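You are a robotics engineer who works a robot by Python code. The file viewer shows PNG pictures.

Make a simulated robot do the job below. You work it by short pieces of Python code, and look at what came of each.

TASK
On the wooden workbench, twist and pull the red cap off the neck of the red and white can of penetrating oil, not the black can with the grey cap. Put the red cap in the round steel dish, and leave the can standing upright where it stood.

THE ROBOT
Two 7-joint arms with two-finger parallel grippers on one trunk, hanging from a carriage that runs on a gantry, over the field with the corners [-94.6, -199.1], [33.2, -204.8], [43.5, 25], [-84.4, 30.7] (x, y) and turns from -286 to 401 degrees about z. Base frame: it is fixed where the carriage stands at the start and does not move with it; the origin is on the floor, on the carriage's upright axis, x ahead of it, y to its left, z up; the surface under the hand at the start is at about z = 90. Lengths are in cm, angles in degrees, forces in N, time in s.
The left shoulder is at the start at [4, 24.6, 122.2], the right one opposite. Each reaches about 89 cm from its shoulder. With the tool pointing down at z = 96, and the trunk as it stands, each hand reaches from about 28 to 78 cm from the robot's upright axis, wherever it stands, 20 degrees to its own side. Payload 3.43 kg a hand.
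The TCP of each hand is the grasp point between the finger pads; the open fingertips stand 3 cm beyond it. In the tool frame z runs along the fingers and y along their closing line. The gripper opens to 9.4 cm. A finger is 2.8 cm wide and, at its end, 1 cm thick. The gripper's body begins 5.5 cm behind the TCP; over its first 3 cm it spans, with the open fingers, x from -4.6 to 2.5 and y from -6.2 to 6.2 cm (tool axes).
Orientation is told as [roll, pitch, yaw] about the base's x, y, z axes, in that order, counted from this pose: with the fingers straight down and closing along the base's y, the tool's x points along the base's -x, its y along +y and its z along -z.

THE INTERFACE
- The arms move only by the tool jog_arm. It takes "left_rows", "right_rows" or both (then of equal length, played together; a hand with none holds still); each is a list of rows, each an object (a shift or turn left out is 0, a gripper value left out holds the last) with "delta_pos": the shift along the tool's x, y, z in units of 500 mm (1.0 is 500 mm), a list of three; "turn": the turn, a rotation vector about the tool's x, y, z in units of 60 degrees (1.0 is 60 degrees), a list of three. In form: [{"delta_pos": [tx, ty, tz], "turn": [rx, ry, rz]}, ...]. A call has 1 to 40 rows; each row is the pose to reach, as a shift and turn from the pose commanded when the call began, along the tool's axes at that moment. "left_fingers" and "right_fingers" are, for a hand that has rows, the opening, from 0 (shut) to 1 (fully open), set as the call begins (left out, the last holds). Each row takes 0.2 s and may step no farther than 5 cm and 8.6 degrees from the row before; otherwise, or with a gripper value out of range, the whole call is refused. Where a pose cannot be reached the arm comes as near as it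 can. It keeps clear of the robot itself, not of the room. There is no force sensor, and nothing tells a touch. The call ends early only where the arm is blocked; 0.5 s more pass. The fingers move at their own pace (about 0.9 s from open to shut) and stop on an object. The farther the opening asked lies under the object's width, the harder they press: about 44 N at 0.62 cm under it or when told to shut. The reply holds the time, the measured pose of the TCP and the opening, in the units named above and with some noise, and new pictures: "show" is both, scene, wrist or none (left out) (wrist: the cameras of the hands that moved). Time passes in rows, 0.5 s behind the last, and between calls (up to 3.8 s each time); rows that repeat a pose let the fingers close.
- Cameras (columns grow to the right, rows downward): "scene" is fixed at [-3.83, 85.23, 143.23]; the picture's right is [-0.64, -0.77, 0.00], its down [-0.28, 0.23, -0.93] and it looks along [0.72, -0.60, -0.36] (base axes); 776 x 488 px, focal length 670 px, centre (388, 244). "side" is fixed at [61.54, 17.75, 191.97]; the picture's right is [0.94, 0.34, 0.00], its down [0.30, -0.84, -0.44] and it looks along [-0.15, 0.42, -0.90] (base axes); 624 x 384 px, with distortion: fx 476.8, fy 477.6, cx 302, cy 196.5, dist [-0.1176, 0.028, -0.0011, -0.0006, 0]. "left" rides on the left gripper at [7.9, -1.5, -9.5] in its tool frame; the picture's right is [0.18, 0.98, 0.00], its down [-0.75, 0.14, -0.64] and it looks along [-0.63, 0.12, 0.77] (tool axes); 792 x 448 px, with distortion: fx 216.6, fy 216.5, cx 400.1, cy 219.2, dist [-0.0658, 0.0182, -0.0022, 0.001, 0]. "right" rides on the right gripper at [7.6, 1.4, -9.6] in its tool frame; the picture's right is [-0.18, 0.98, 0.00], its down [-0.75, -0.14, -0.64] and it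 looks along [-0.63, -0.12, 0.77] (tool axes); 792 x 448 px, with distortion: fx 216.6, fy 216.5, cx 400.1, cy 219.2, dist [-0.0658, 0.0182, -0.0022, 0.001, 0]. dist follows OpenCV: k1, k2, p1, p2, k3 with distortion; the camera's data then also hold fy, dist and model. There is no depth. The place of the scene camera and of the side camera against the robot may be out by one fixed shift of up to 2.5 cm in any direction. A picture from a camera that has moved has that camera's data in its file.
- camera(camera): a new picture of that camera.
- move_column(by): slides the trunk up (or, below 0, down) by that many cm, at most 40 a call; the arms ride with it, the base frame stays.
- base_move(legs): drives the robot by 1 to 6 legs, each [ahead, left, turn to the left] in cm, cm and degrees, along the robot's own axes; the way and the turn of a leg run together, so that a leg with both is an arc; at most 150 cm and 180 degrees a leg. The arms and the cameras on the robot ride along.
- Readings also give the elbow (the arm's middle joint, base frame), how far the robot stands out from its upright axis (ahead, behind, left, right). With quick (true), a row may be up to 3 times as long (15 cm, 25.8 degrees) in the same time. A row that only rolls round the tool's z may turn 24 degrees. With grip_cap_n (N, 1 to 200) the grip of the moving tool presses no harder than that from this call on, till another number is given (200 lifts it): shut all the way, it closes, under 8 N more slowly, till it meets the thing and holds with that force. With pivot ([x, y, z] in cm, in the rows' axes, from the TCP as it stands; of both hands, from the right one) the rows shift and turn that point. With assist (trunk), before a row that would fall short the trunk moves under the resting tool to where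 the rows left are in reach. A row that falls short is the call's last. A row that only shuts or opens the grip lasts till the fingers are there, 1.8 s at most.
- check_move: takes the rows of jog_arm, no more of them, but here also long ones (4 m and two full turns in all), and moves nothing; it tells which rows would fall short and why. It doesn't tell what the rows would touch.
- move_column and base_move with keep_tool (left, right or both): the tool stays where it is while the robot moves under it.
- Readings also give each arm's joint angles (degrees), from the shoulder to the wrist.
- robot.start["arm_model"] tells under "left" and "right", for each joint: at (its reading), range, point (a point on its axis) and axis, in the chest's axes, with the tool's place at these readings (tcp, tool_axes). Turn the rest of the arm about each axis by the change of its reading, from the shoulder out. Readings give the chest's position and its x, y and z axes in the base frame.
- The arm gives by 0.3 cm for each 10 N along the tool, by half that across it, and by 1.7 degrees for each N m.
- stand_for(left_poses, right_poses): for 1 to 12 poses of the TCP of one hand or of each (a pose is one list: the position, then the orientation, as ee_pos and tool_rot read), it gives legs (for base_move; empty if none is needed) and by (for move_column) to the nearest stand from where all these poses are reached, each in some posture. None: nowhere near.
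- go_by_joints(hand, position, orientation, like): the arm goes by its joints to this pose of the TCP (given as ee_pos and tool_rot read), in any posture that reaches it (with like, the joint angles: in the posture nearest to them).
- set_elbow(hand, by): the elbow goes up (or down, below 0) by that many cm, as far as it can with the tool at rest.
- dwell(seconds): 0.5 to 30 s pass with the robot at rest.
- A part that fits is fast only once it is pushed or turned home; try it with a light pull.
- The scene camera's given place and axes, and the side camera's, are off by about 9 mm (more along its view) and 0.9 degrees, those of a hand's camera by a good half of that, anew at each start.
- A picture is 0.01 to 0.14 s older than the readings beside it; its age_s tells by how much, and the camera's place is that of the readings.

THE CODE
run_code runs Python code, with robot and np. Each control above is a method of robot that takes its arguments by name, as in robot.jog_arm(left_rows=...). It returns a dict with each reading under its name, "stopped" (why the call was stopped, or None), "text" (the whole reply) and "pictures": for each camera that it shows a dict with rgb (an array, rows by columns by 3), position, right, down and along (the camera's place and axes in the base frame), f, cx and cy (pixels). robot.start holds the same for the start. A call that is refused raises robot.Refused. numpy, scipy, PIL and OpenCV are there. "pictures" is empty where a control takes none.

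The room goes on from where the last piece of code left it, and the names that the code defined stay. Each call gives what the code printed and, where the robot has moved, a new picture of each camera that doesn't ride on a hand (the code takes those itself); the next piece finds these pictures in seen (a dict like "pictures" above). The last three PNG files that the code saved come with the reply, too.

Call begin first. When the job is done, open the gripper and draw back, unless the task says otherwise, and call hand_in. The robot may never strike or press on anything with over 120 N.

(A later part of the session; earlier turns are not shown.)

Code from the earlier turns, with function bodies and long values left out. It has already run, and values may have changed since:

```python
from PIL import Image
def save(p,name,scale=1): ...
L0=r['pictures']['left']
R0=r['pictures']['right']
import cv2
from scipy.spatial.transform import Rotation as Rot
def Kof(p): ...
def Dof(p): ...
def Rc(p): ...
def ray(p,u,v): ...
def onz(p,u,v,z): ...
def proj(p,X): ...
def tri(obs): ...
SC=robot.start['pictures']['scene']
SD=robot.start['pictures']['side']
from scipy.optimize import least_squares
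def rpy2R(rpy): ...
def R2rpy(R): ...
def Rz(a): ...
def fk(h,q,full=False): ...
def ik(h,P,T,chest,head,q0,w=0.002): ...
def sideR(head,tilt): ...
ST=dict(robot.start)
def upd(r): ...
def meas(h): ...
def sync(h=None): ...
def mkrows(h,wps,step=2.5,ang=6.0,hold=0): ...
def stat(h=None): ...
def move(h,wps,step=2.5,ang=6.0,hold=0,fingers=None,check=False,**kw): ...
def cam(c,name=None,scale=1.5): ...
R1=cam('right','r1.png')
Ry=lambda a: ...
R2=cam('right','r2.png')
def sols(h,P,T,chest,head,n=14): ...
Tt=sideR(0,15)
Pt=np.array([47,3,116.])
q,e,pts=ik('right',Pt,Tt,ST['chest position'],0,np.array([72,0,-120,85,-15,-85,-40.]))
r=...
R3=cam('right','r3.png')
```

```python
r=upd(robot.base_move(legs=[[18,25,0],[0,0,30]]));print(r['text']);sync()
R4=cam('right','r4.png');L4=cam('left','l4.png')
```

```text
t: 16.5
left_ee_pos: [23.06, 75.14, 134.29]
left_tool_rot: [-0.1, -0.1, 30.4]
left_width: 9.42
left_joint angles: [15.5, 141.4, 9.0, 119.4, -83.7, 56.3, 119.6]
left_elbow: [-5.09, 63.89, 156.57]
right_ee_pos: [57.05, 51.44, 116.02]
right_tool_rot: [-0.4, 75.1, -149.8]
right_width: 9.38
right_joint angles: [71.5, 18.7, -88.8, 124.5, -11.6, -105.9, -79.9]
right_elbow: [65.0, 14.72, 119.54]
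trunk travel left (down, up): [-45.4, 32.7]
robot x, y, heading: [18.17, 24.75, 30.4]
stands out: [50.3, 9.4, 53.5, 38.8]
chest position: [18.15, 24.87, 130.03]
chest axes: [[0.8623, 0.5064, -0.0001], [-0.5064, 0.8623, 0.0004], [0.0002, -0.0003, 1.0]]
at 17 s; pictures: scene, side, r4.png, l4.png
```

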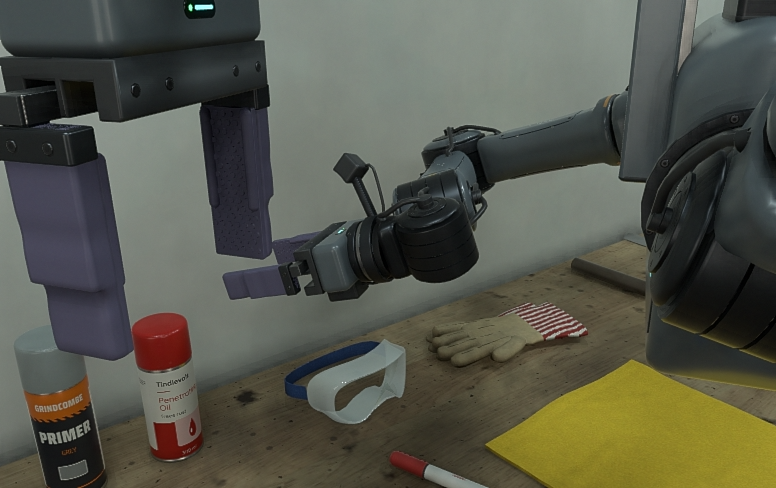

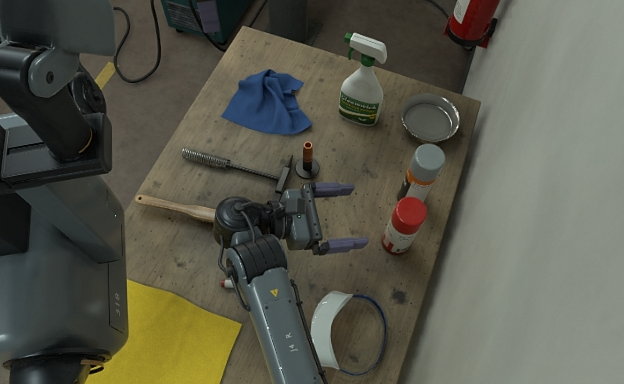

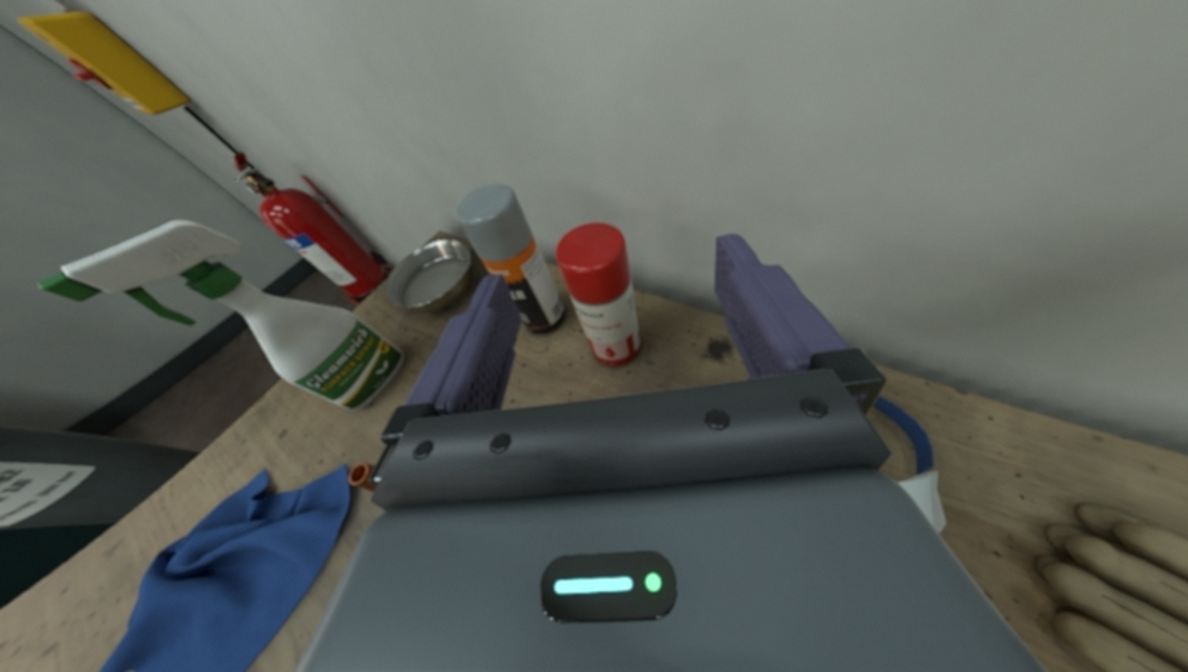

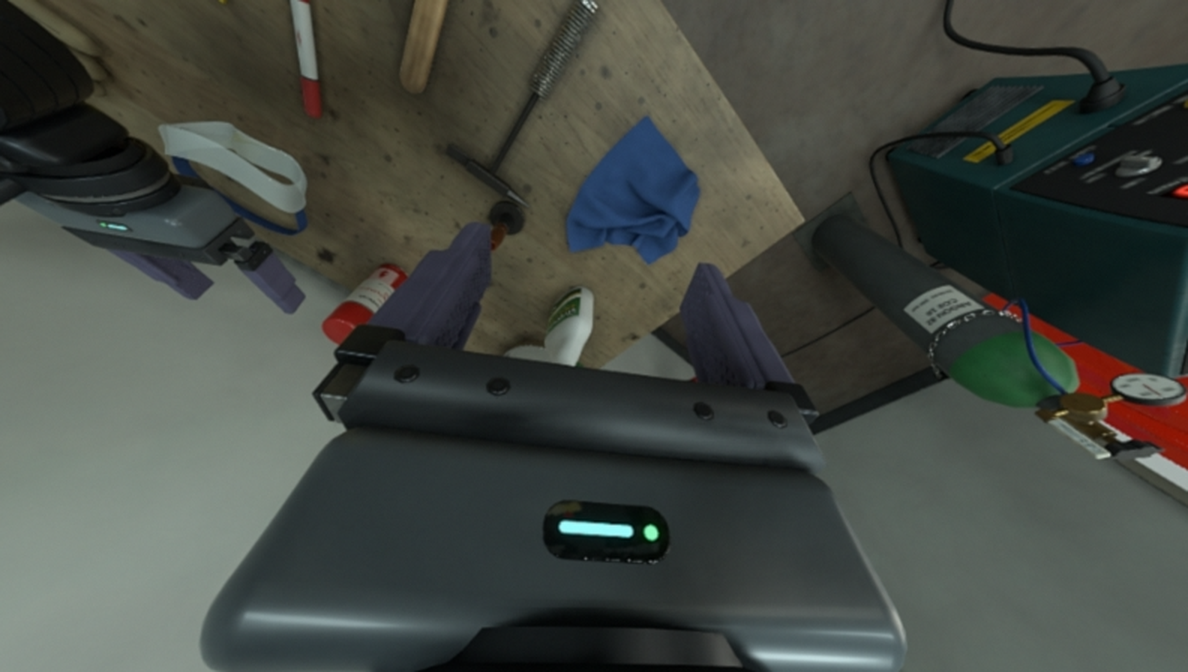

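```python
from PIL import ImageDraw
def circ(c,r,n=72): a=np.linspace(0,2*np.pi,n);return np.c_[c[0]+r*np.cos(a),c[1]+r*np.sin(a),np.full(n,c[2])]
def over(p,name,curves=(),pts=(),box=None,s=4):
    im=Image.fromarray(np.asarray(p['rgb']).astype(np.uint8))
    if box is None: box=(0,0,im.width,im.height)
    box=[int(b) for b in box]
    im=im.crop(box);im=im.resize((int(im.width*s),int(im.height*s)),Image.BICUBIC);d=ImageDraw.Draw(im)
    tf=lambda X:(proj(p,X)+0.5-np.array(box[:2]))*s
    for c in curves:
        for u,v in tf(c): d.ellipse([u-1,v-1,u+1,v+1],fill=(0,255,255))
    for X in pts:
        u,v=tf(X)[0];d.ellipse([u-3,v-3,u+3,v+3],fill=(255,255,0))
    im.save(name)
def armpts(h):
    x,y,hd=ST['robot x, y, heading'];P,T,pts=fk(h,ST[h+'_joint angles'],True)
    return np.vstack([pts,P])@Rz(hd).T+np.array(ST['chest position'])
ap=armpts('right');print(ap)
over(seen['scene'],'o1.png',[circ(ap[5]+[0,0,-5],4.5)],list(ap[3:]),box=(200,100,560,330),s=3.5)
print(tri([(R4,591/1.5,246/1.5),(R0,1098/1.5,344/1.5),(R3,163/1.5,287/1.5)]))
C=np.array([68.9,61.3])
over(R4,'o2.png',[circ([*C,z],3.3) for z in (90,101.8,106.7)],box=(290,110,470,260),s=6)
```

```text
[[ 30.36  11.96 130.03]
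 [ 34.06   5.66 130.03]
 [ 43.59   7.47 126.97]
 [ 65.15  14.74 119.59]
 [ 47.24  36.79 121.58]
 [ 41.41  41.94 120.87]
 [ 45.98  44.64 119.45]
 [ 57.22  51.27 115.96]]
(array([ 68.61,  60.28, 107.24]), [0.38, 0.41, 0.06])
at 17 s; pictures: o1.png, o2.png
```

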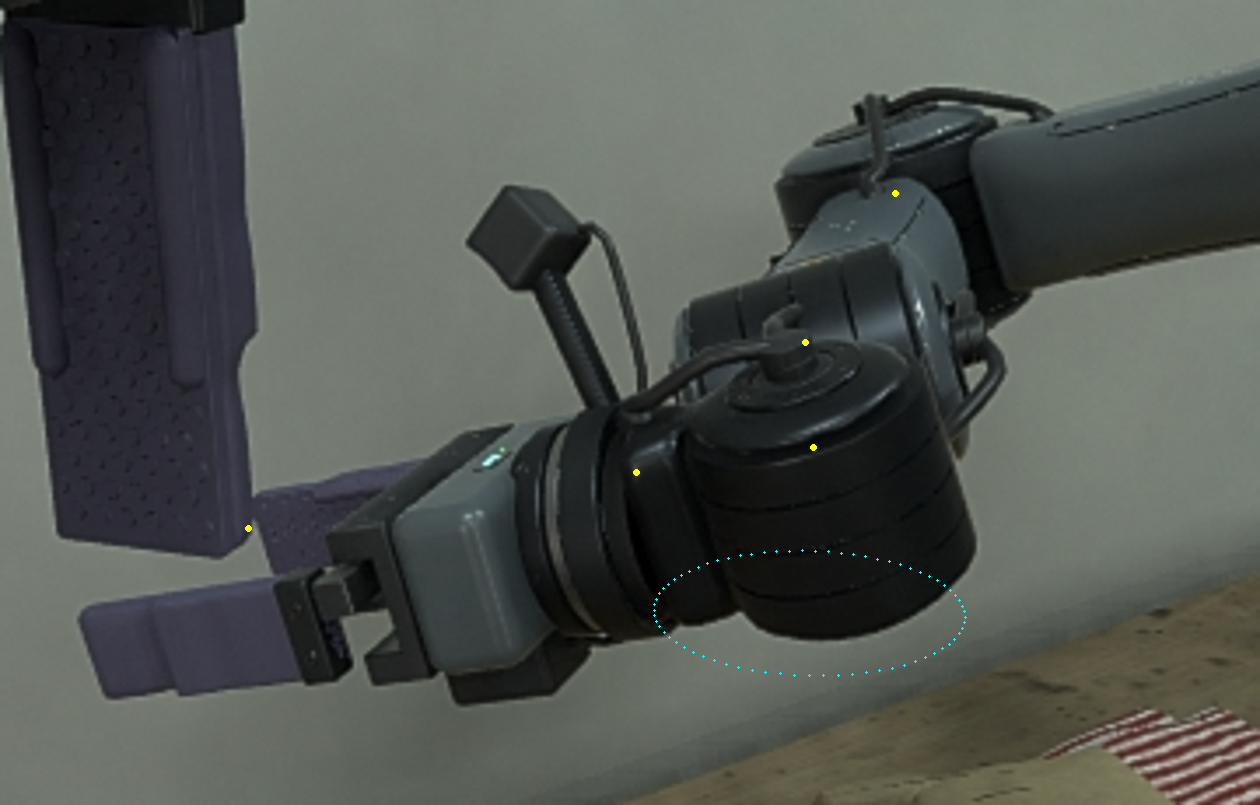

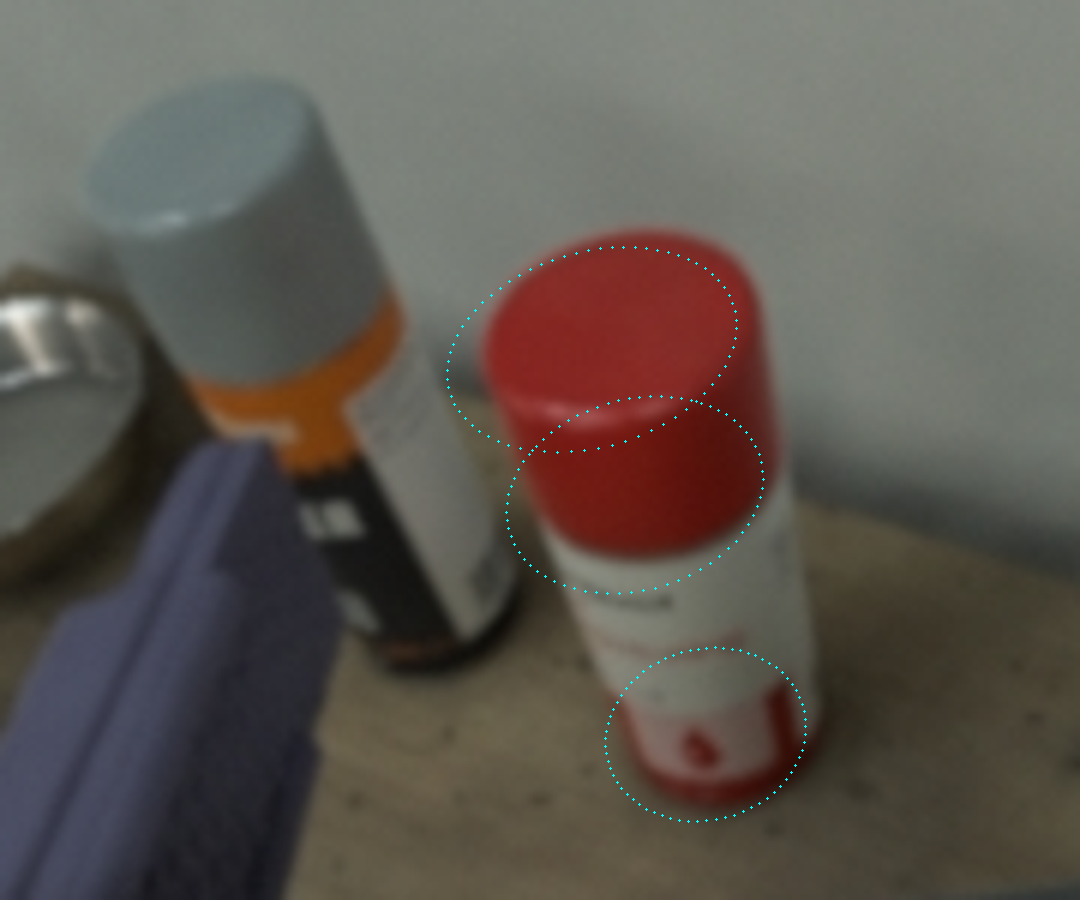

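```python
C=np.array([69.2,60.6])
TH=sideR(25,15);dH=np.array([np.cos(np.radians(25)),np.sin(np.radians(25)),0])
Ppre=np.array([*C,107.])-11*dH
move('right',[(Ppre,TH)],check=True)
r=move('right',[(Ppre,TH)],step=2);print(armpts('right')[3:])
R5=cam('right','r5.png')
Ppre=np.array([*C,100.5])-11*dH
r=move('right',[(Ppre,TH)],step=1.5);print(armpts('right')[3:],ST['chest position'])
R6=cam('right','r6.png')
```

```text
every row is in reach
right [59.51, 55.82, 107.06] [0.3, 75.2, -154.9] w 9.38 q [73.3, 10.0, -101.0, 106.2, -12.9, -102.3, -64.9] elb [63.32, 19.42, 119.86]
[[ 63.41  19.59 119.71]
 [ 47.86  42.9  114.6 ]
 [ 42.73  48.13 111.88]
 [ 47.55  50.38 110.48]
 [ 59.39  55.88 107.04]]
right [59.42, 55.77, 100.53] [0.2, 75.3, -154.9] w 9.38 q [73.5, 6.6, -110.8, 99.9, -12.3, -99.5, -55.6] elb [62.81, 20.94, 119.42]
[[ 62.43  21.2  119.31]
 [ 47.52  43.28 109.27]
 [ 42.69  48.04 105.38]
 [ 47.51  50.29 103.97]
 [ 59.35  55.81 100.53]] [18.17, 24.85, 130.03]
at 20 s; pictures: scene, side, r5.png, r6.png
```

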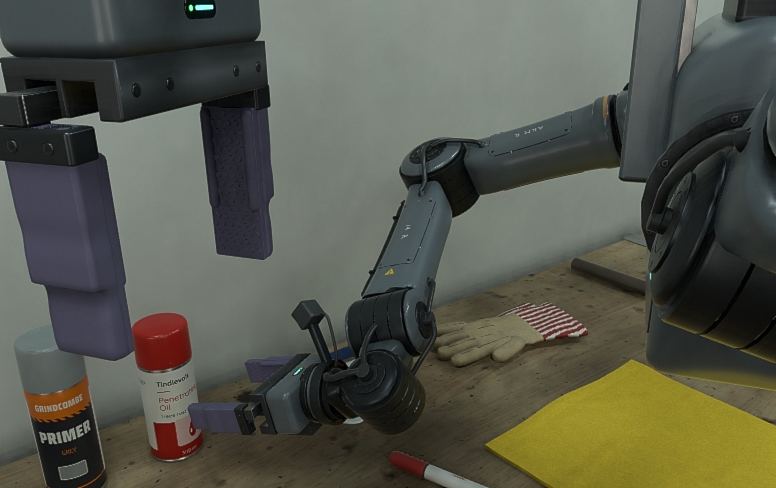

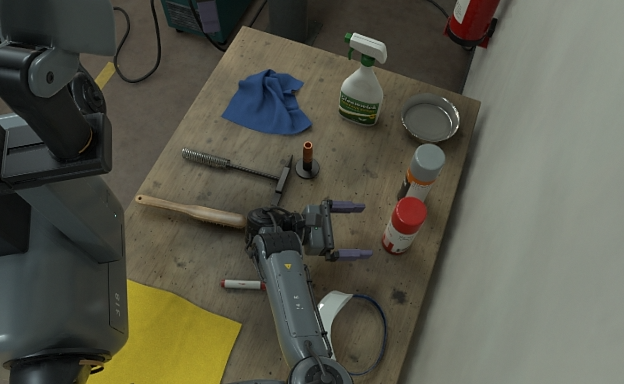

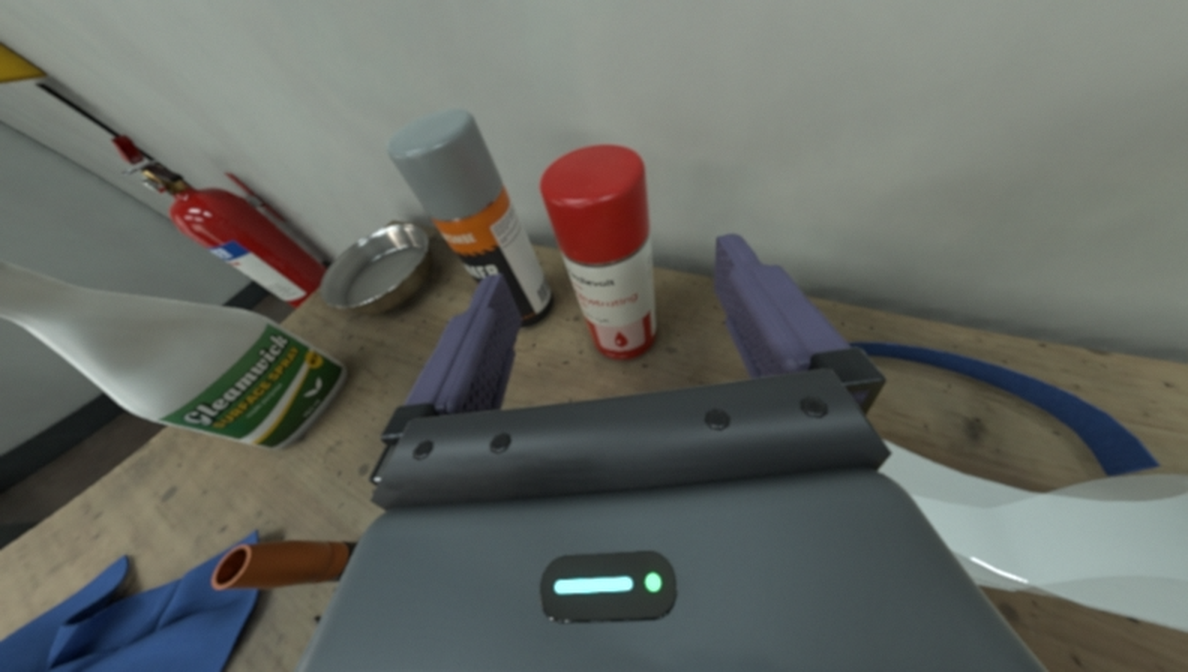

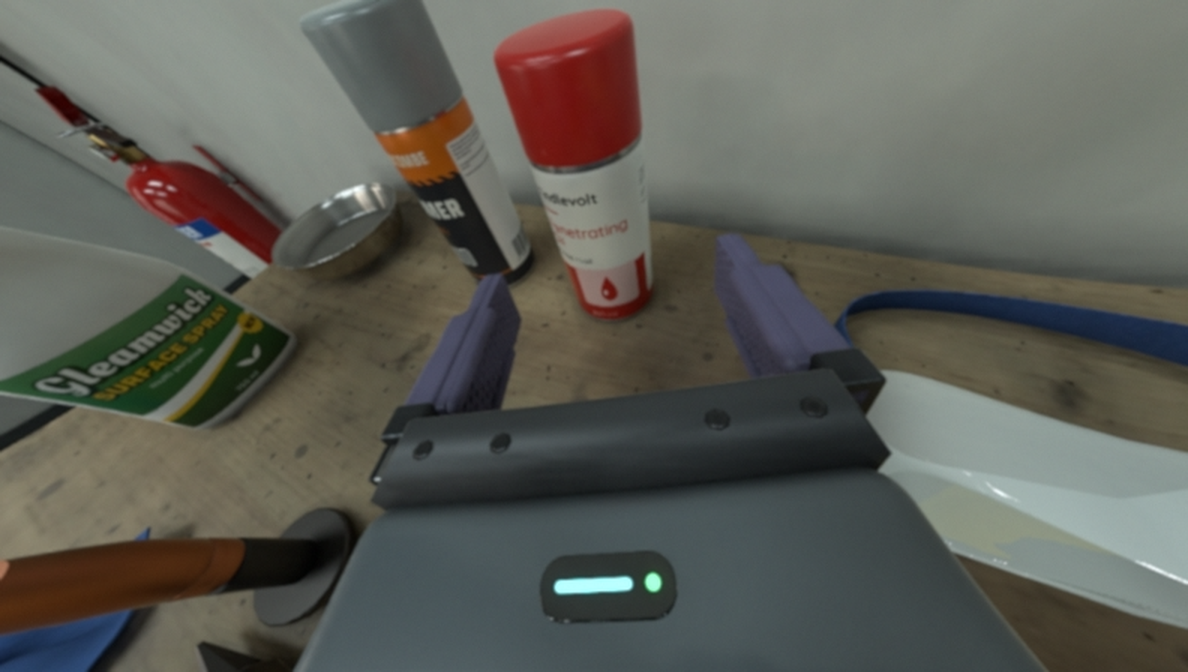

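```python
TL=lambda yaw:rpy2R([0,0,yaw])
def chk(h,wps):
    rows=mkrows(h,wps,step=400,ang=170)
    r=robot.check_move(**{h+'_rows':rows});print(r['text']);return r
for y0,y1 in [(10,55),(40,-5),(25,25)]:
    r=chk('left',[([60,62,126],TL(25)),([*C,116],TL(y0)),([*C,106],TL(y0)),([*C,106],TL(y1)),([*C,118],TL(y1))])
ch=ST['chest position']
for z in (106,118):
  for yaw in (25,-60,115,205):
    s=sols('left',[*C,z],TL(yaw),ch,30.4,8)
    for m,q,pts in s[:3]: print(' L',z,yaw,round(m),q.round(0),'elb',pts[3].round(0),'w5',pts[4].round(0))
```

```text
left hand would fall short: row 1, 2, 3, 4, 5 (row 1: joint 2, 5 at its end (1 is at the shoulder); short by 14.6 cm and 2.0 degrees; another posture of the arm reaches the last pose; with assist the robot looks for a place from which the rows are in reach)
left hand would fall short: row 1, 2, 3, 4, 5 (row 1: joint 2, 5 at its end (1 is at the shoulder); short by 14.6 cm and 2.0 degrees; another posture of the arm reaches the last pose; with assist the robot looks for a place from which the rows are in reach)
left hand would fall short: row 1, 2, 3, 4, 5 (row 1: joint 2, 5 at its end (1 is at the shoulder); short by 14.6 cm and 2.0 degrees; another posture of the arm reaches the last pose; with assist the robot looks for a place from which the rows are in reach)
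 L 106 25 8 [ 103.   -3. -119.   48.  -76.   29.  136.] elb [ 40.  61. 136.] w5 [ 68.  57. 132.]
 L 106 25 3 [ 100.   -3. -113.   45.  -81.   24.  132.] elb [ 40.  61. 135.] w5 [ 68.  58. 132.]
 L 106 -60 3 [ 100.   -3. -113.   45.  -81.   24.   47.] elb [ 40.  61. 135.] w5 [ 68.  58. 132.]
 L 106 -60 3 [ 100.   -3. -113.   45.  -81.   24.   47.] elb [ 40.  61. 135.] w5 [ 68.  58. 132.]
 L 106 115 14 [ 106.   -3. -126.   52.  -70.   35. -129.] elb [ 40.  61. 138.] w5 [ 67.  57. 131.]
 L 106 115 3 [ 114.   -6. -144.   62.  -46.   46. -111.] elb [ 39.  59. 142.] w5 [ 65.  57. 130.]
 L 106 115 3 [ 100.   -3. -113.   45.  -81.   24. -138.] elb [ 40.  61. 135.] w5 [ 68.  58. 132.]
 L 106 205 14 [ 109.   -4. -133.   56.  -62.   40.  -33.] elb [ 40.  60. 139.] w5 [ 67.  56. 131.]
 L 106 205 5 [ 114.   -6. -142.   61.  -49.   46.  -23.] elb [ 39.  59. 141.] w5 [ 65.  56. 130.]
 L 106 205 3 [ 100.   -3. -113.   45.  -81.   24.  -48.] elb [ 40.  61. 135.] w5 [ 68.  58. 132.]
 L 118 25 4 [ 117.   -8. -130.   45.  -80.   49.  132.] elb [ 39.  58. 143.] w5 [ 67.  55. 142.]
 L 118 25 3 [ 116.   -8. -129.   43.  -81.   48.  131.] elb [ 39.  57. 143.] w5 [ 68.  55. 142.]
 L 118 -60 3 [ 116.   -8. -129.   43.  -81.   48.   46.] elb [ 39.  57. 143.] w5 [ 68.  55. 142.]
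 L 118 -60 3 [ 116.   -8. -129.   44.  -81.   48.   46.] elb [ 39.  57. 143.] w5 [ 68.  55. 142.]
 L 118 -60 3 [ 125.   -8. -144.   58.  -54.   59.   68.] elb [ 37.  57. 147.] w5 [ 65.  55. 141.]
 L 118 115 8 [ 122.   -8. -139.   54.  -63.   56. -124.] elb [ 38.  57. 146.] w5 [ 66.  55. 141.]
 L 118 115 3 [ 116.   -8. -129.   44.  -81.   48. -139.] elb [ 39.  57. 143.] w5 [ 68.  55. 142.]
 L 118 115 3 [ 116.   -8. -129.   44.  -81.   48. -139.] elb [ 39.  57. 143.] w5 [ 68.  55. 142.]
 L 118 205 5 [ 124.   -8. -142.   57.  -57.   58.  -29.] elb [ 37.  57. 147.] w5 [ 65.  55. 141.]
 L 118 205 3 [ 125.   -8. -144.   58.  -54.   59.  -27.] elb [ 37.  57. 147.] w5 [ 65.  55. 141.]
at 20 s; pictures: scene, side
```

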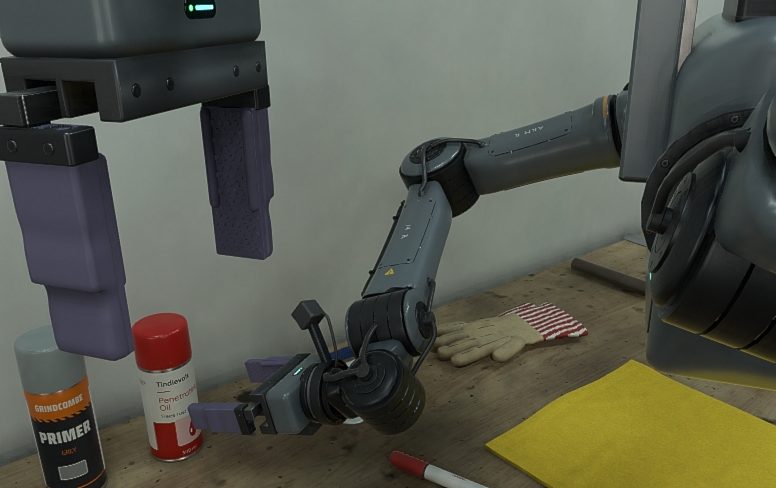

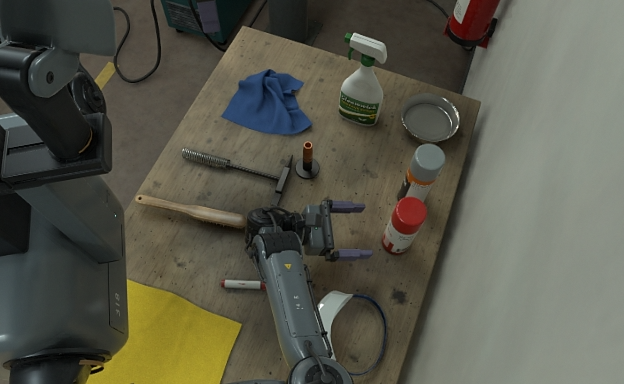

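```python
Pt=np.array([50,68,129.]);Tt=TL(15)
q,e,pts=ik('left',Pt,Tt,ch,30.4,np.array([135,10,-135,90,-62,52,150.]));print(q,e,pts[3:])
q0=np.array(ST['left_joint angles'])
for s in np.linspace(0,1,6):
    P_,T_,p_=fk('left',q0+(q-q0)*s,True);print((Rz(30.4)@P_+ch).round(0),(Rz(30.4)@p_[3]+ch).round(0))
try:
    r=upd(robot.go_by_joints(hand='left',position=list(Pt),orientation=[0,0,15],like=[float(a) for a in q]));print(r['text']);sync('left')
except robot.Refused as ex: print('refused',ex)
```

```text
[ 151.99   20.96 -140.86   96.47  -64.64   53.19  135.74] 0.00023710763679896292 [[ 18.89  65.75 157.45]
 [ 46.79  62.62 152.69]
 [ 50.    68.01 148.  ]
 [ 50.    68.01 142.5 ]]
[ 23.  75. 134.] [ -5.  64. 157.]
[ 22.  79. 128.] [-13.  71. 143.]
[ 31.  76. 123.] [ -7.  78. 132.]
[ 43.  67. 122.] [  6.  82. 132.]
[ 49.  62. 123.] [ 17.  78. 144.]
[ 50.  68. 129.] [ 19.  66. 157.]
refused it found no way there; nothing moved
at 20 s; pictures: scene, side
```

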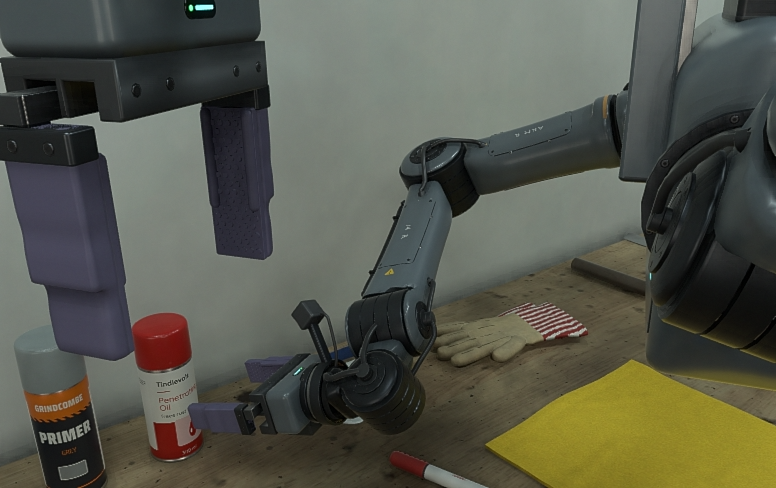

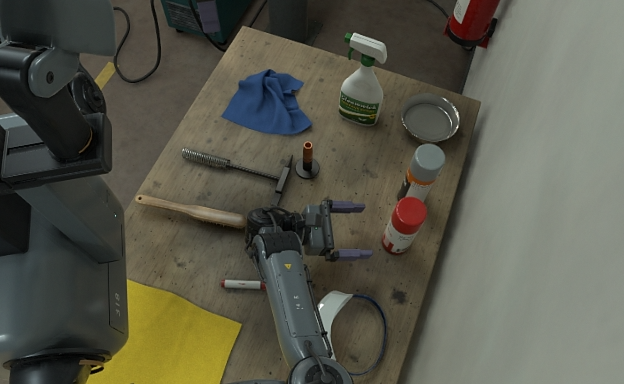

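```python
for nm,p in (('R1',R1),('R2',R2),('L4',L4),('R4',R4)):
    X=np.array([-3.83,85.23,143.23]);print(nm,proj(p,X)*1.5,((X-p['position'])@Rc(p).T))
def sweep(q0,q,h='left'):
    x,y,hd=ST['robot x, y, heading'];ch=np.array(ST['chest position'])
    Ps=[];Es=[]
    for s in np.linspace(0,1,21):
        P_,T_,p_=fk(h,q0+(q-q0)*s,True);Ps.append(Rz(hd)@P_+ch);Es.append(Rz(hd)@p_[3]+ch)
    Ps=np.array(Ps);Es=np.array(Es);d=Ps[-1]-Ps[0];t=np.clip((Ps-Ps[0])@d/(d@d+1e-9),0,1)
    return dict(dip=round(min(Ps[0,2],Ps[-1,2])-Ps[:,2].min(),1),minz=round(Ps[:,2].min(),1),dev=round(np.linalg.norm(Ps-Ps[0]-np.outer(t,d),axis=1).max(),1),cam=round(np.linalg.norm(Es-[-3.83,85.23,143.23],axis=1).min(),1))
for Pt in ([50,68,124],[45,62,124],[40,62,126],[55,66,124],[58,66,124],[35,65,125],[40,70,122]):
    for seed in ([135,10,-135,90,-62,52,150.],[130,20,-120,90,-80,40,140.]):
        q,e,pts=ik('left',Pt,TL(15),ch,30.4,np.array(seed));print(Pt,q.round(0),round(e,2),sweep(q0,q))
```

```text
R1 [[-25869.99   9892.87]] [-95.91  34.74  18.52]
R2 [[160.18 487.8 ]] [-85.27  31.1   59.14]
L4 [[-187881.93   34780.39]] [25.31 -4.63 -3.2 ]
R4 [[2104.26 -200.07]] [-62.3   21.71 -22.98]
[50, 68, 124] [ 147.   24. -140.  101.  -62.   46.  140.] 0.0 {'dip': np.float64(4.2), 'minz': np.float64(119.8), 'dev': np.float64(10.2), 'cam': np.float64(13.9)}
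[50, 68, 124] [ 136.   31. -122.   98.  -81.   37.  133.] 0.0 {'dip': np.float64(4.4), 'minz': np.float64(119.6), 'dev': np.float64(11.3), 'cam': np.float64(13.9)}
[45, 62, 124] [ 152.   30. -132.  116.  -63.   44.  152.] 0.0 {'dip': np.float64(1.6), 'minz': np.float64(122.4), 'dev': np.float64(8.8), 'cam': np.float64(13.3)}
[45, 62, 124] [ 139.   36. -114.  114.  -80.   37.  148.] 0.0 {'dip': np.float64(2.2), 'minz': np.float64(121.8), 'dev': np.float64(9.7), 'cam': np.float64(13.5)}
[40, 62, 126] [ 159.   36. -132.  124.  -66.   46.  152.] 0.0 {'dip': np.float64(2.1), 'minz': np.float64(123.9), 'dev': np.float64(8.1), 'cam': np.float64(12.0)}
[40, 62, 126] [ 147.   42. -116.  123.  -81.   42.  149.] 0.0 {'dip': np.float64(2.6), 'minz': np.float64(123.4), 'dev': np.float64(8.7), 'cam': np.float64(12.3)}
[55, 66, 124] [ 143.   16. -138.   92.  -60.   49.  141.] 0.0 {'dip': np.float64(4.7), 'minz': np.float64(119.3), 'dev': np.float64(10.9), 'cam': np.float64(14.0)}
[55, 66, 124] [ 133.   22. -122.   88.  -80.   40.  133.] 0.0 {'dip': np.float64(4.9), 'minz': np.float64(119.1), 'dev': np.float64(12.2), 'cam': np.float64(13.8)}
[58, 66, 124] [ 140.   11. -139.   85.  -59.   52.  140.] 0.0 {'dip': np.float64(5.7), 'minz': np.float64(118.3), 'dev': np.float64(11.6), 'cam': np.float64(13.9)}
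[58, 66, 124] [ 131.   16. -124.   79.  -79.   42.  130.] 0.0 {'dip': np.float64(5.9), 'minz': np.float64(118.1), 'dev': np.float64(13.0), 'cam': np.float64(13.7)}
[35, 65, 125] [ 165.   44. -138.  130.  -70.   44.  146.] 0.0 {'dip': np.float64(2.2), 'minz': np.float64(122.8), 'dev': np.float64(8.4), 'cam': np.float64(10.3)}
[35, 65, 125] [ 156.   50. -125.  129.  -81.   42.  145.] 0.0 {'dip': np.float64(2.5), 'minz': np.float64(122.5), 'dev': np.float64(8.8), 'cam': np.float64(10.4)}
[40, 70, 122] [ 157.   39. -144.  119.  -65.   39.  139.] 0.0 {'dip': np.float64(3.0), 'minz': np.float64(119.0), 'dev': np.float64(9.4), 'cam': np.float64(12.3)}
[40, 70, 122] [ 145.   47. -127.  117.  -81.   34.  135.] 0.0 {'dip': np.float64(2.9), 'minz': np.float64(119.1), 'dev': np.float64(10.3), 'cam': np.float64(12.2)}
at 20 s; pictures: none, as the robot has not moved
```

```python
Pt=np.array([45,63,125.])
q,e,pts=ik('left',Pt,TL(15),ch,30.4,np.array([135,10,-135,90,-62,52,150.]));print(q,sweep(q0,q))
try:
    r=upd(robot.go_by_joints(hand='left',position=list(Pt),orientation=[0,0,15],like=[float(a) for a in q]));print(r['text']);sync('left')
    for y0,y1 in [(5,45),(40,-5)]:
        r=chk('left',[([60,62,122],TL(20)),([*C,116],TL(y0)),([*C,106],TL(y0)),([*C,106],TL(y1)),([*C,118],TL(y1))])
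    L5=cam('left','l5.png')
except robot.Refused as ex: print('refused',ex)
```

```text
[ 152.96   29.75 -133.24  114.87  -63.55   44.92  149.5 ] {'dip': np.float64(2.2), 'minz': np.float64(122.8), 'dev': np.float64(8.9), 'cam': np.float64(13.3)}
refused it found no way there; nothing moved
at 20 s; pictures: scene, side
```

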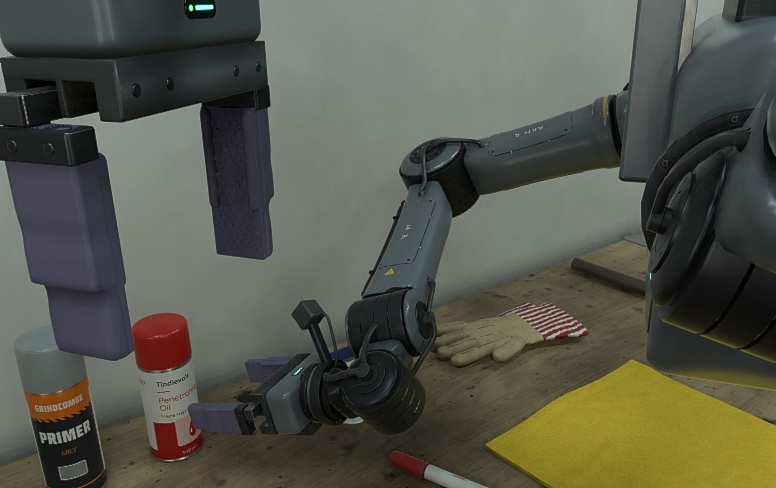

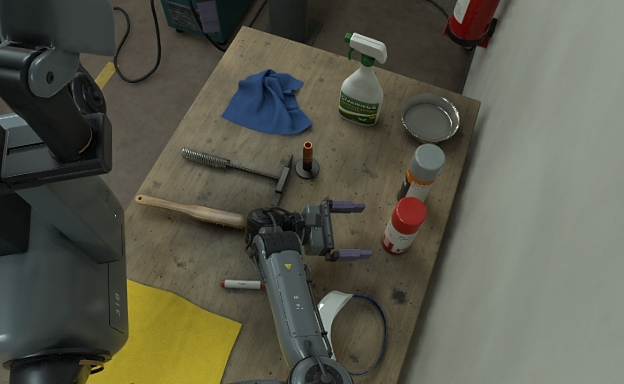

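```python
def fkw(h,q):
    x,y,hd=ST['robot x, y, heading'];ch=np.array(ST['chest position'])
    P_,T_,p_=fk(h,q,True);return Rz(hd)@P_+ch,Rz(hd)@T_,p_@Rz(hd).T+ch
def goq(h,q):
    P_,T_,p_=fkw(h,q)
    try:
        r=upd(robot.go_by_joints(hand=h,position=[float(a) for a in P_],orientation=[float(a) for a in R2rpy(T_)],like=[float(a) for a in q]));sync(h);stat(h)
        if r['stopped']: print(r['text'])
        return True
    except robot.Refused as ex: print('refused',ex,q.round(0));return False
qf=q.copy()
for s in (0.25,0.5,0.75,1):
    qq=q0+(qf-q0)*s;P_,T_,p_=fkw('left',qq);print(s,qq.round(0),P_,R2rpy(T_),p_[3])
ok=goq('left',q0+(qf-q0)*0.35)
```

```text
0.25 [ 50. 114. -27. 118. -79.  53. 127.] [ 22.65  77.7  126.51] [-34.38  -5.29  41.62] [-13.46  71.46 140.11]
0.5 [ 84.  86. -62. 117. -74.  51. 135.] [ 35.29  69.97 122.84] [-50.8   -3.45  27.08] [ -3.25  79.77 130.95]
0.75 [119.  58. -98. 116. -69.  48. 142.] [ 43.64  59.45 123.09] [-36.35  -0.29   9.24] [ 11.25  80.68 139.57]
1 [ 153.   30. -133.  115.  -64.   45.  149.] [ 44.93  63.05 125.  ] [ 0.   0.  15.1] [ 15.18  68.9  156.26]
left [27.07, 75.87, 124.0] [-44.5, -4.3, 38.3] w 9.42 q [61.0, 103.5, -38.9, 118.0, -75.1, 53.1, 130.6] elb [-11.26, 74.63, 134.77]
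at 22 s; pictures: scene, side
```

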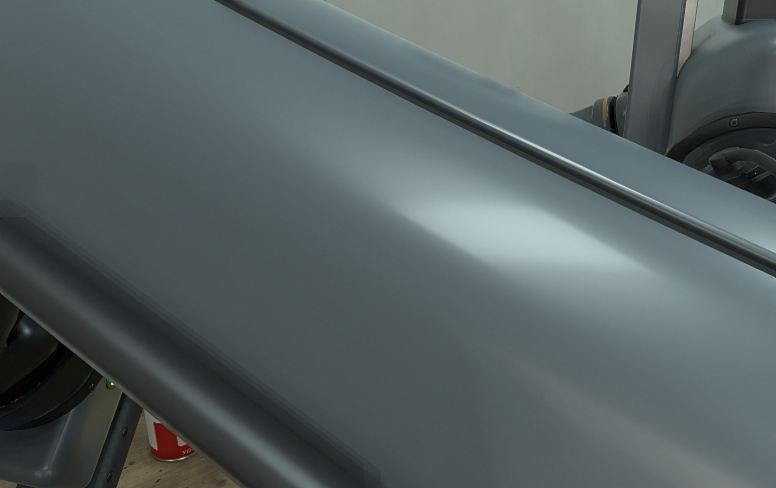

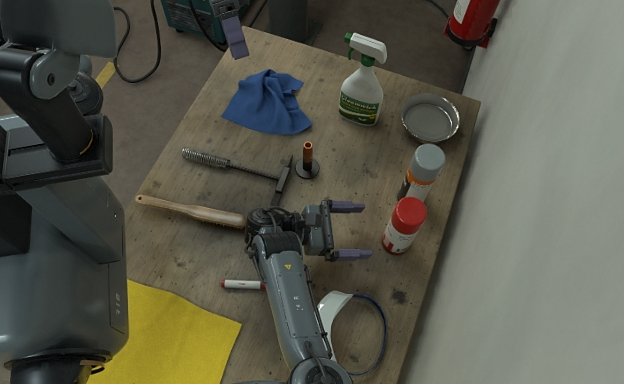

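```python
ok=goq('left',q0+(qf-q0)*0.68)
if ok: ok=goq('left',qf)
if ok:
    for y0,y1 in [(5,45),(40,-5)]:
        r=chk('left',[([60,62,122],TL(20)),([*C,116],TL(y0)),([*C,106],TL(y0)),([*C,106],TL(y1)),([*C,118],TL(y1))])
    L5=cam('left','l5.png')
```

```text
left [41.92, 61.62, 122.92] [-43.5, -1.4, 12.9] w 9.42 q [104.7, 65.8, -82.7, 116.4, -72.4, 47.7, 139.4] elb [7.86, 81.62, 134.59]
left [44.65, 63.08, 125.11] [0.0, 0.0, 15.1] w 9.42 q [150.1, 32.1, -128.8, 114.8, -68.6, 43.2, 148.2] elb [15.3, 70.17, 155.06]
every row is in reach
every row is in reach
at 26 s; pictures: scene, side, l5.png
```

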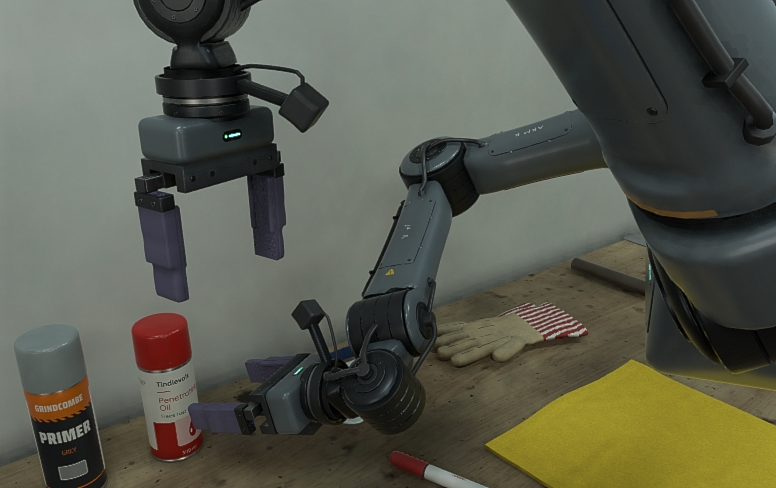

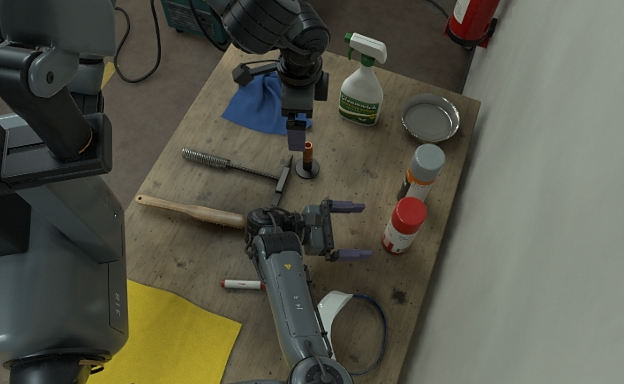

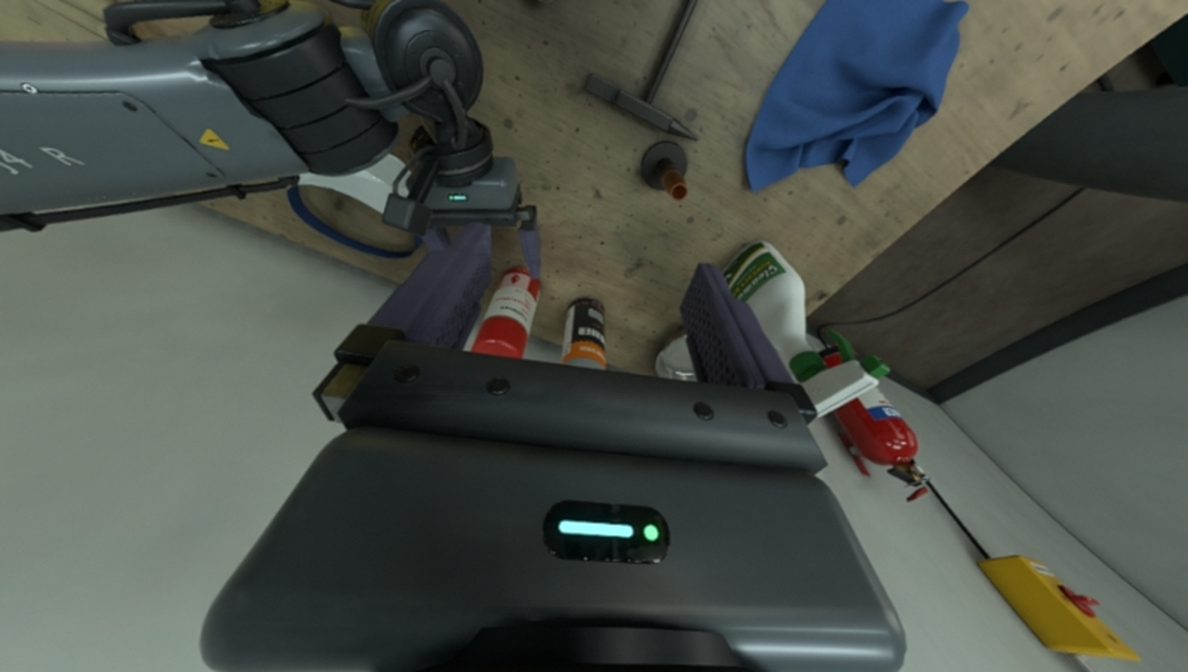

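```python
r=move('left',[([60,61.5,122],TL(15))],step=2.5);L6=cam('left')
r=move('left',[([*C,118],TL(35))],step=2);L7=cam('left','l7.png')
r=move('left',[([*C,113],TL(5))],step=2);L8=cam('left','l8.png');R7=cam('right','r7.png')
print(ST['chest position'],armpts('left')[3:]);stat('right')
```

```text
left [60.14, 61.53, 122.02] [0.1, 0.1, 15.1] w 9.42 q [133.5, 9.6, -129.4, 82.1, -66.7, 46.3, 141.5] elb [29.87, 64.13, 151.87]
left [69.24, 60.64, 117.92] [-0.1, 0.2, 35.1] w 9.42 q [120.0, -8.0, -136.2, 50.3, -69.8, 54.4, 150.3] elb [38.39, 57.67, 144.98]
left [69.2, 60.7, 113.01] [0.0, 0.2, 4.8] w 9.42 q [116.5, -5.6, -134.8, 55.0, -64.8, 48.1, 125.2] elb [38.45, 58.74, 143.18]
[18.0, 24.88, 130.05] [[ 38.42  59.1  143.04]
 [ 66.1   55.74 137.25]
 [ 69.02  60.77 132.01]
 [ 69.    60.77 126.51]
 [ 68.97  60.76 113.01]]
right [59.39, 55.75, 100.55] [0.3, 75.2, -154.7] w 9.38 q [73.6, 6.6, -111.1, 100.1, -11.0, -99.5, -56.6] elb [62.58, 21.26, 119.74]
at 31 s; pictures: scene, side, l7.png, l8.png, r7.png
```

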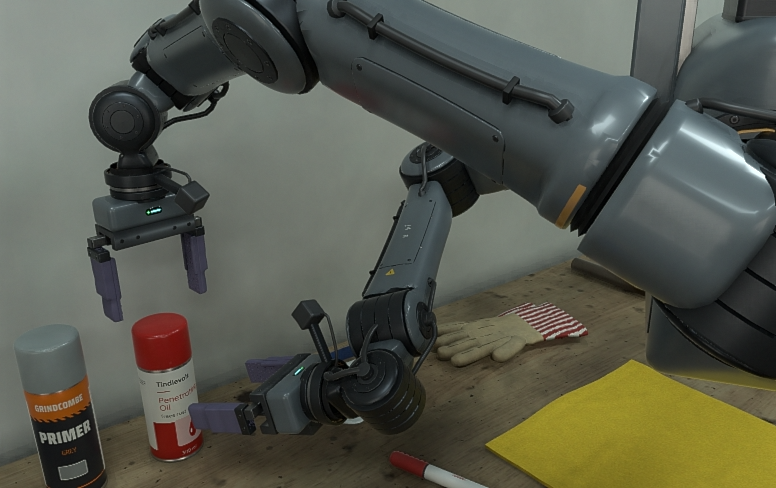

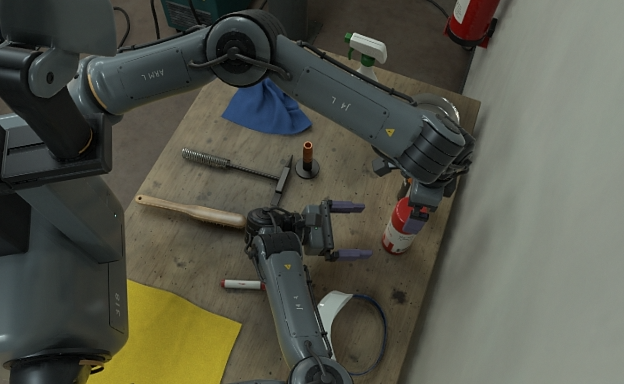

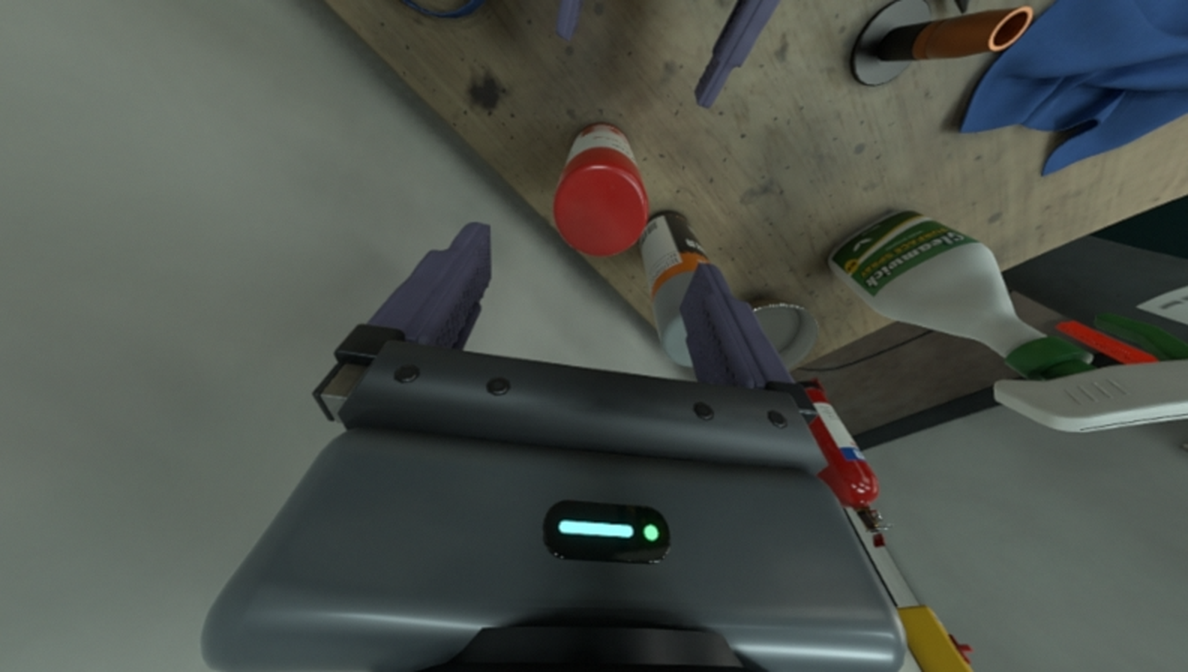

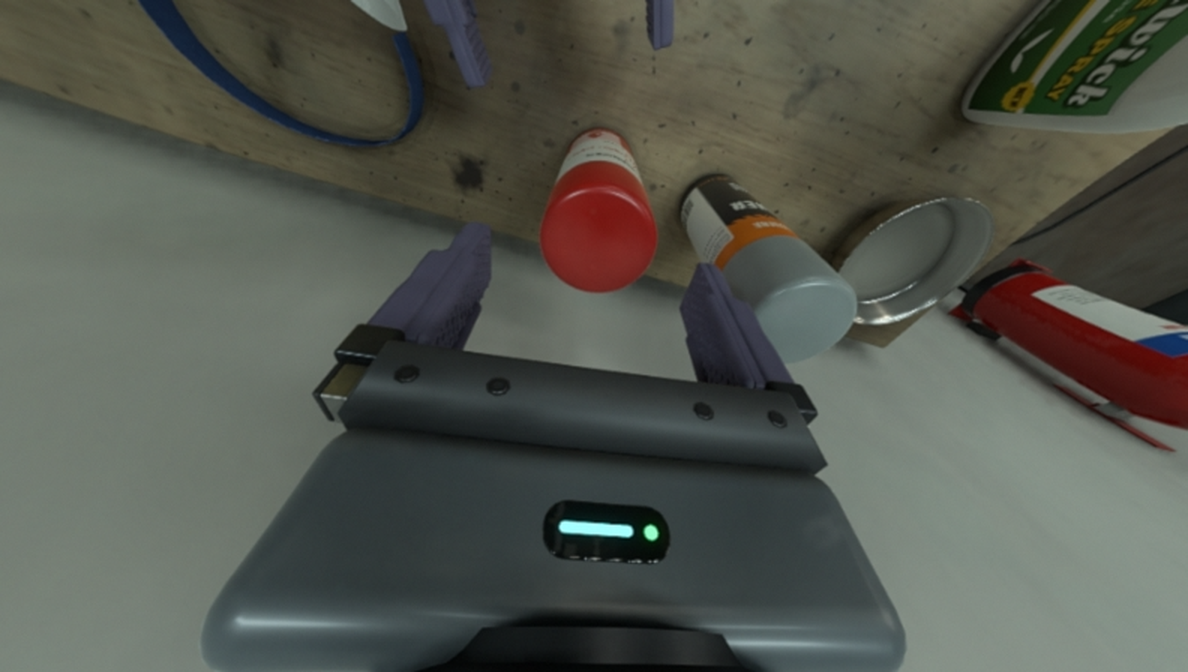

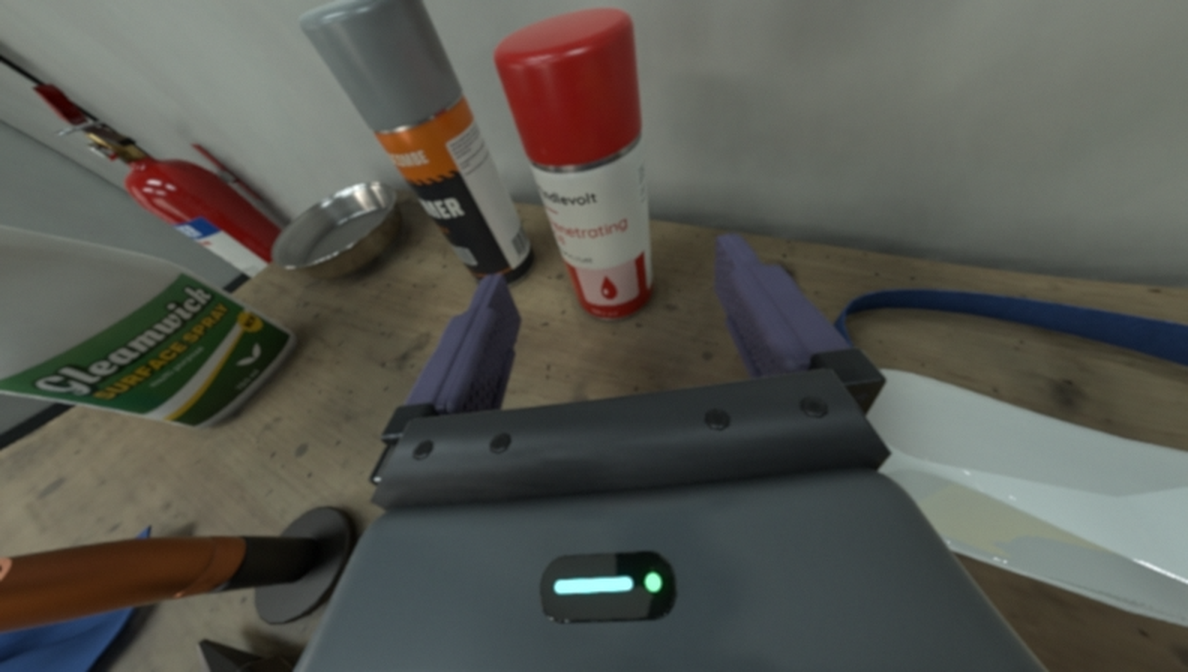

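```python
from scipy.spatial import ConvexHull
def redcontour(p,seed):
    im=np.asarray(p['rgb']).astype(np.float32);S=4
    u,v=proj(p,seed)[0]
    big=cv2.resize(im,None,fx=S,fy=S,interpolation=cv2.INTER_CUBIC)
    sc=big[...,0]-0.5*(big[...,1]+big[...,2])
    m=(sc>42).astype(np.uint8);m=cv2.morphologyEx(m,cv2.MORPH_OPEN,np.ones((9,9),np.uint8))
    n,lab=cv2.connectedComponents(m);l=lab[int(v*S),int(u*S)]
    if l==0: return None
    c=max(cv2.findContours((lab==l).astype(np.uint8),cv2.RETR_EXTERNAL,cv2.CHAIN_APPROX_NONE)[0],key=len)[:,0]
    c=(c+0.5)/S-0.5
    return c[np.linspace(0,len(c)-1,60).astype(int)]
def adj(p,e):
    q=dict(p);R=Rc(p);q['position']=np.array(p['position'])+R.T@e[:3]
    R2_=Rot.from_rotvec(np.radians(e[3:])).as_matrix()@R
    q['right'],q['down'],q['along']=R2_;return q
def hulld(p,c,x):
    cx,cy,r,z0,z1=x
    X=np.vstack([circ([cx,cy,z0],r,48),circ([cx,cy,z1-0.5],r,48),circ([cx,cy,z1-0.15],r-0.15,48),circ([cx,cy,z1],r-0.5,48)])
    H=ConvexHull(proj(p,X)).equations
    return (c@H[:,:2].T+H[:,2]).max(1)
views=[('r',R4),('r',R5),('r',R6),('r',R3),('r',R0),('l',L7),('l',L8),('l',L6)]
V=[(h,p,redcontour(p,[*C,105.5])) for h,p in views];V=[v for v in V if v[2] is not None];print(len(V))
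def res(x,free):
    out=[]
    for h,p,c in V:
        e=x[5:11] if h=='r' else x[11:17]
        out.append(hulld(adj(p,e),c,x[:5])/2.5)
    out.append(x[5:]/np.tile([.3,.3,.3,.3,.3,.3],2)/free)
    return np.concatenate(out)
for free in (0.01,1):
    s=least_squares(res,np.r_[C,3.1,102.5,107,np.zeros(12)],args=(free,),loss='soft_l1',diff_step=None,x_scale=1.0)
    print(s.x[:5],s.x[5:11],s.x[11:],[round(float(np.sqrt(np.mean((s.fun[i*60:(i+1)*60]*2.5)**2))),2) for i in range(len(V))])
FX=s.x
for nm,p,h in (('L',L8,'left'),('R',R7,'right')):
    P_,T_=meas(h)
    tips=[P_+T_@np.array([a,b,3.0]) for a in(-1.4,1.4) for b in (-5.7,-4.7,4.7,5.7)]
    over(p,'f'+nm+'.png',[circ([*FX[:2],z],FX[2]) for z in (90,FX[3],FX[4])],tips,box=(280,0,530,260),s=4)
```

```text
8
[ 68.58  60.3    3.05 103.27 107.59] [-0.  0.  0.  0.  0. -0.] [ 0.  0. -0.  0. -0. -0.] [1.77, 1.77, 1.78, 10.67, 17.98, 2.4, 1.61, 2.12]
[ 68.99  61.43   3.15 102.54 106.97] [-0.99  0.31  0.72 -0.33 -0.31 -0.6 ] [ 0.84  0.09 -0.1   1.39 -0.03  0.01] [0.91, 0.72, 1.18, 8.15, 11.96, 0.97, 0.79, 0.2]
at 31 s; pictures: fL.png, fR.png
```

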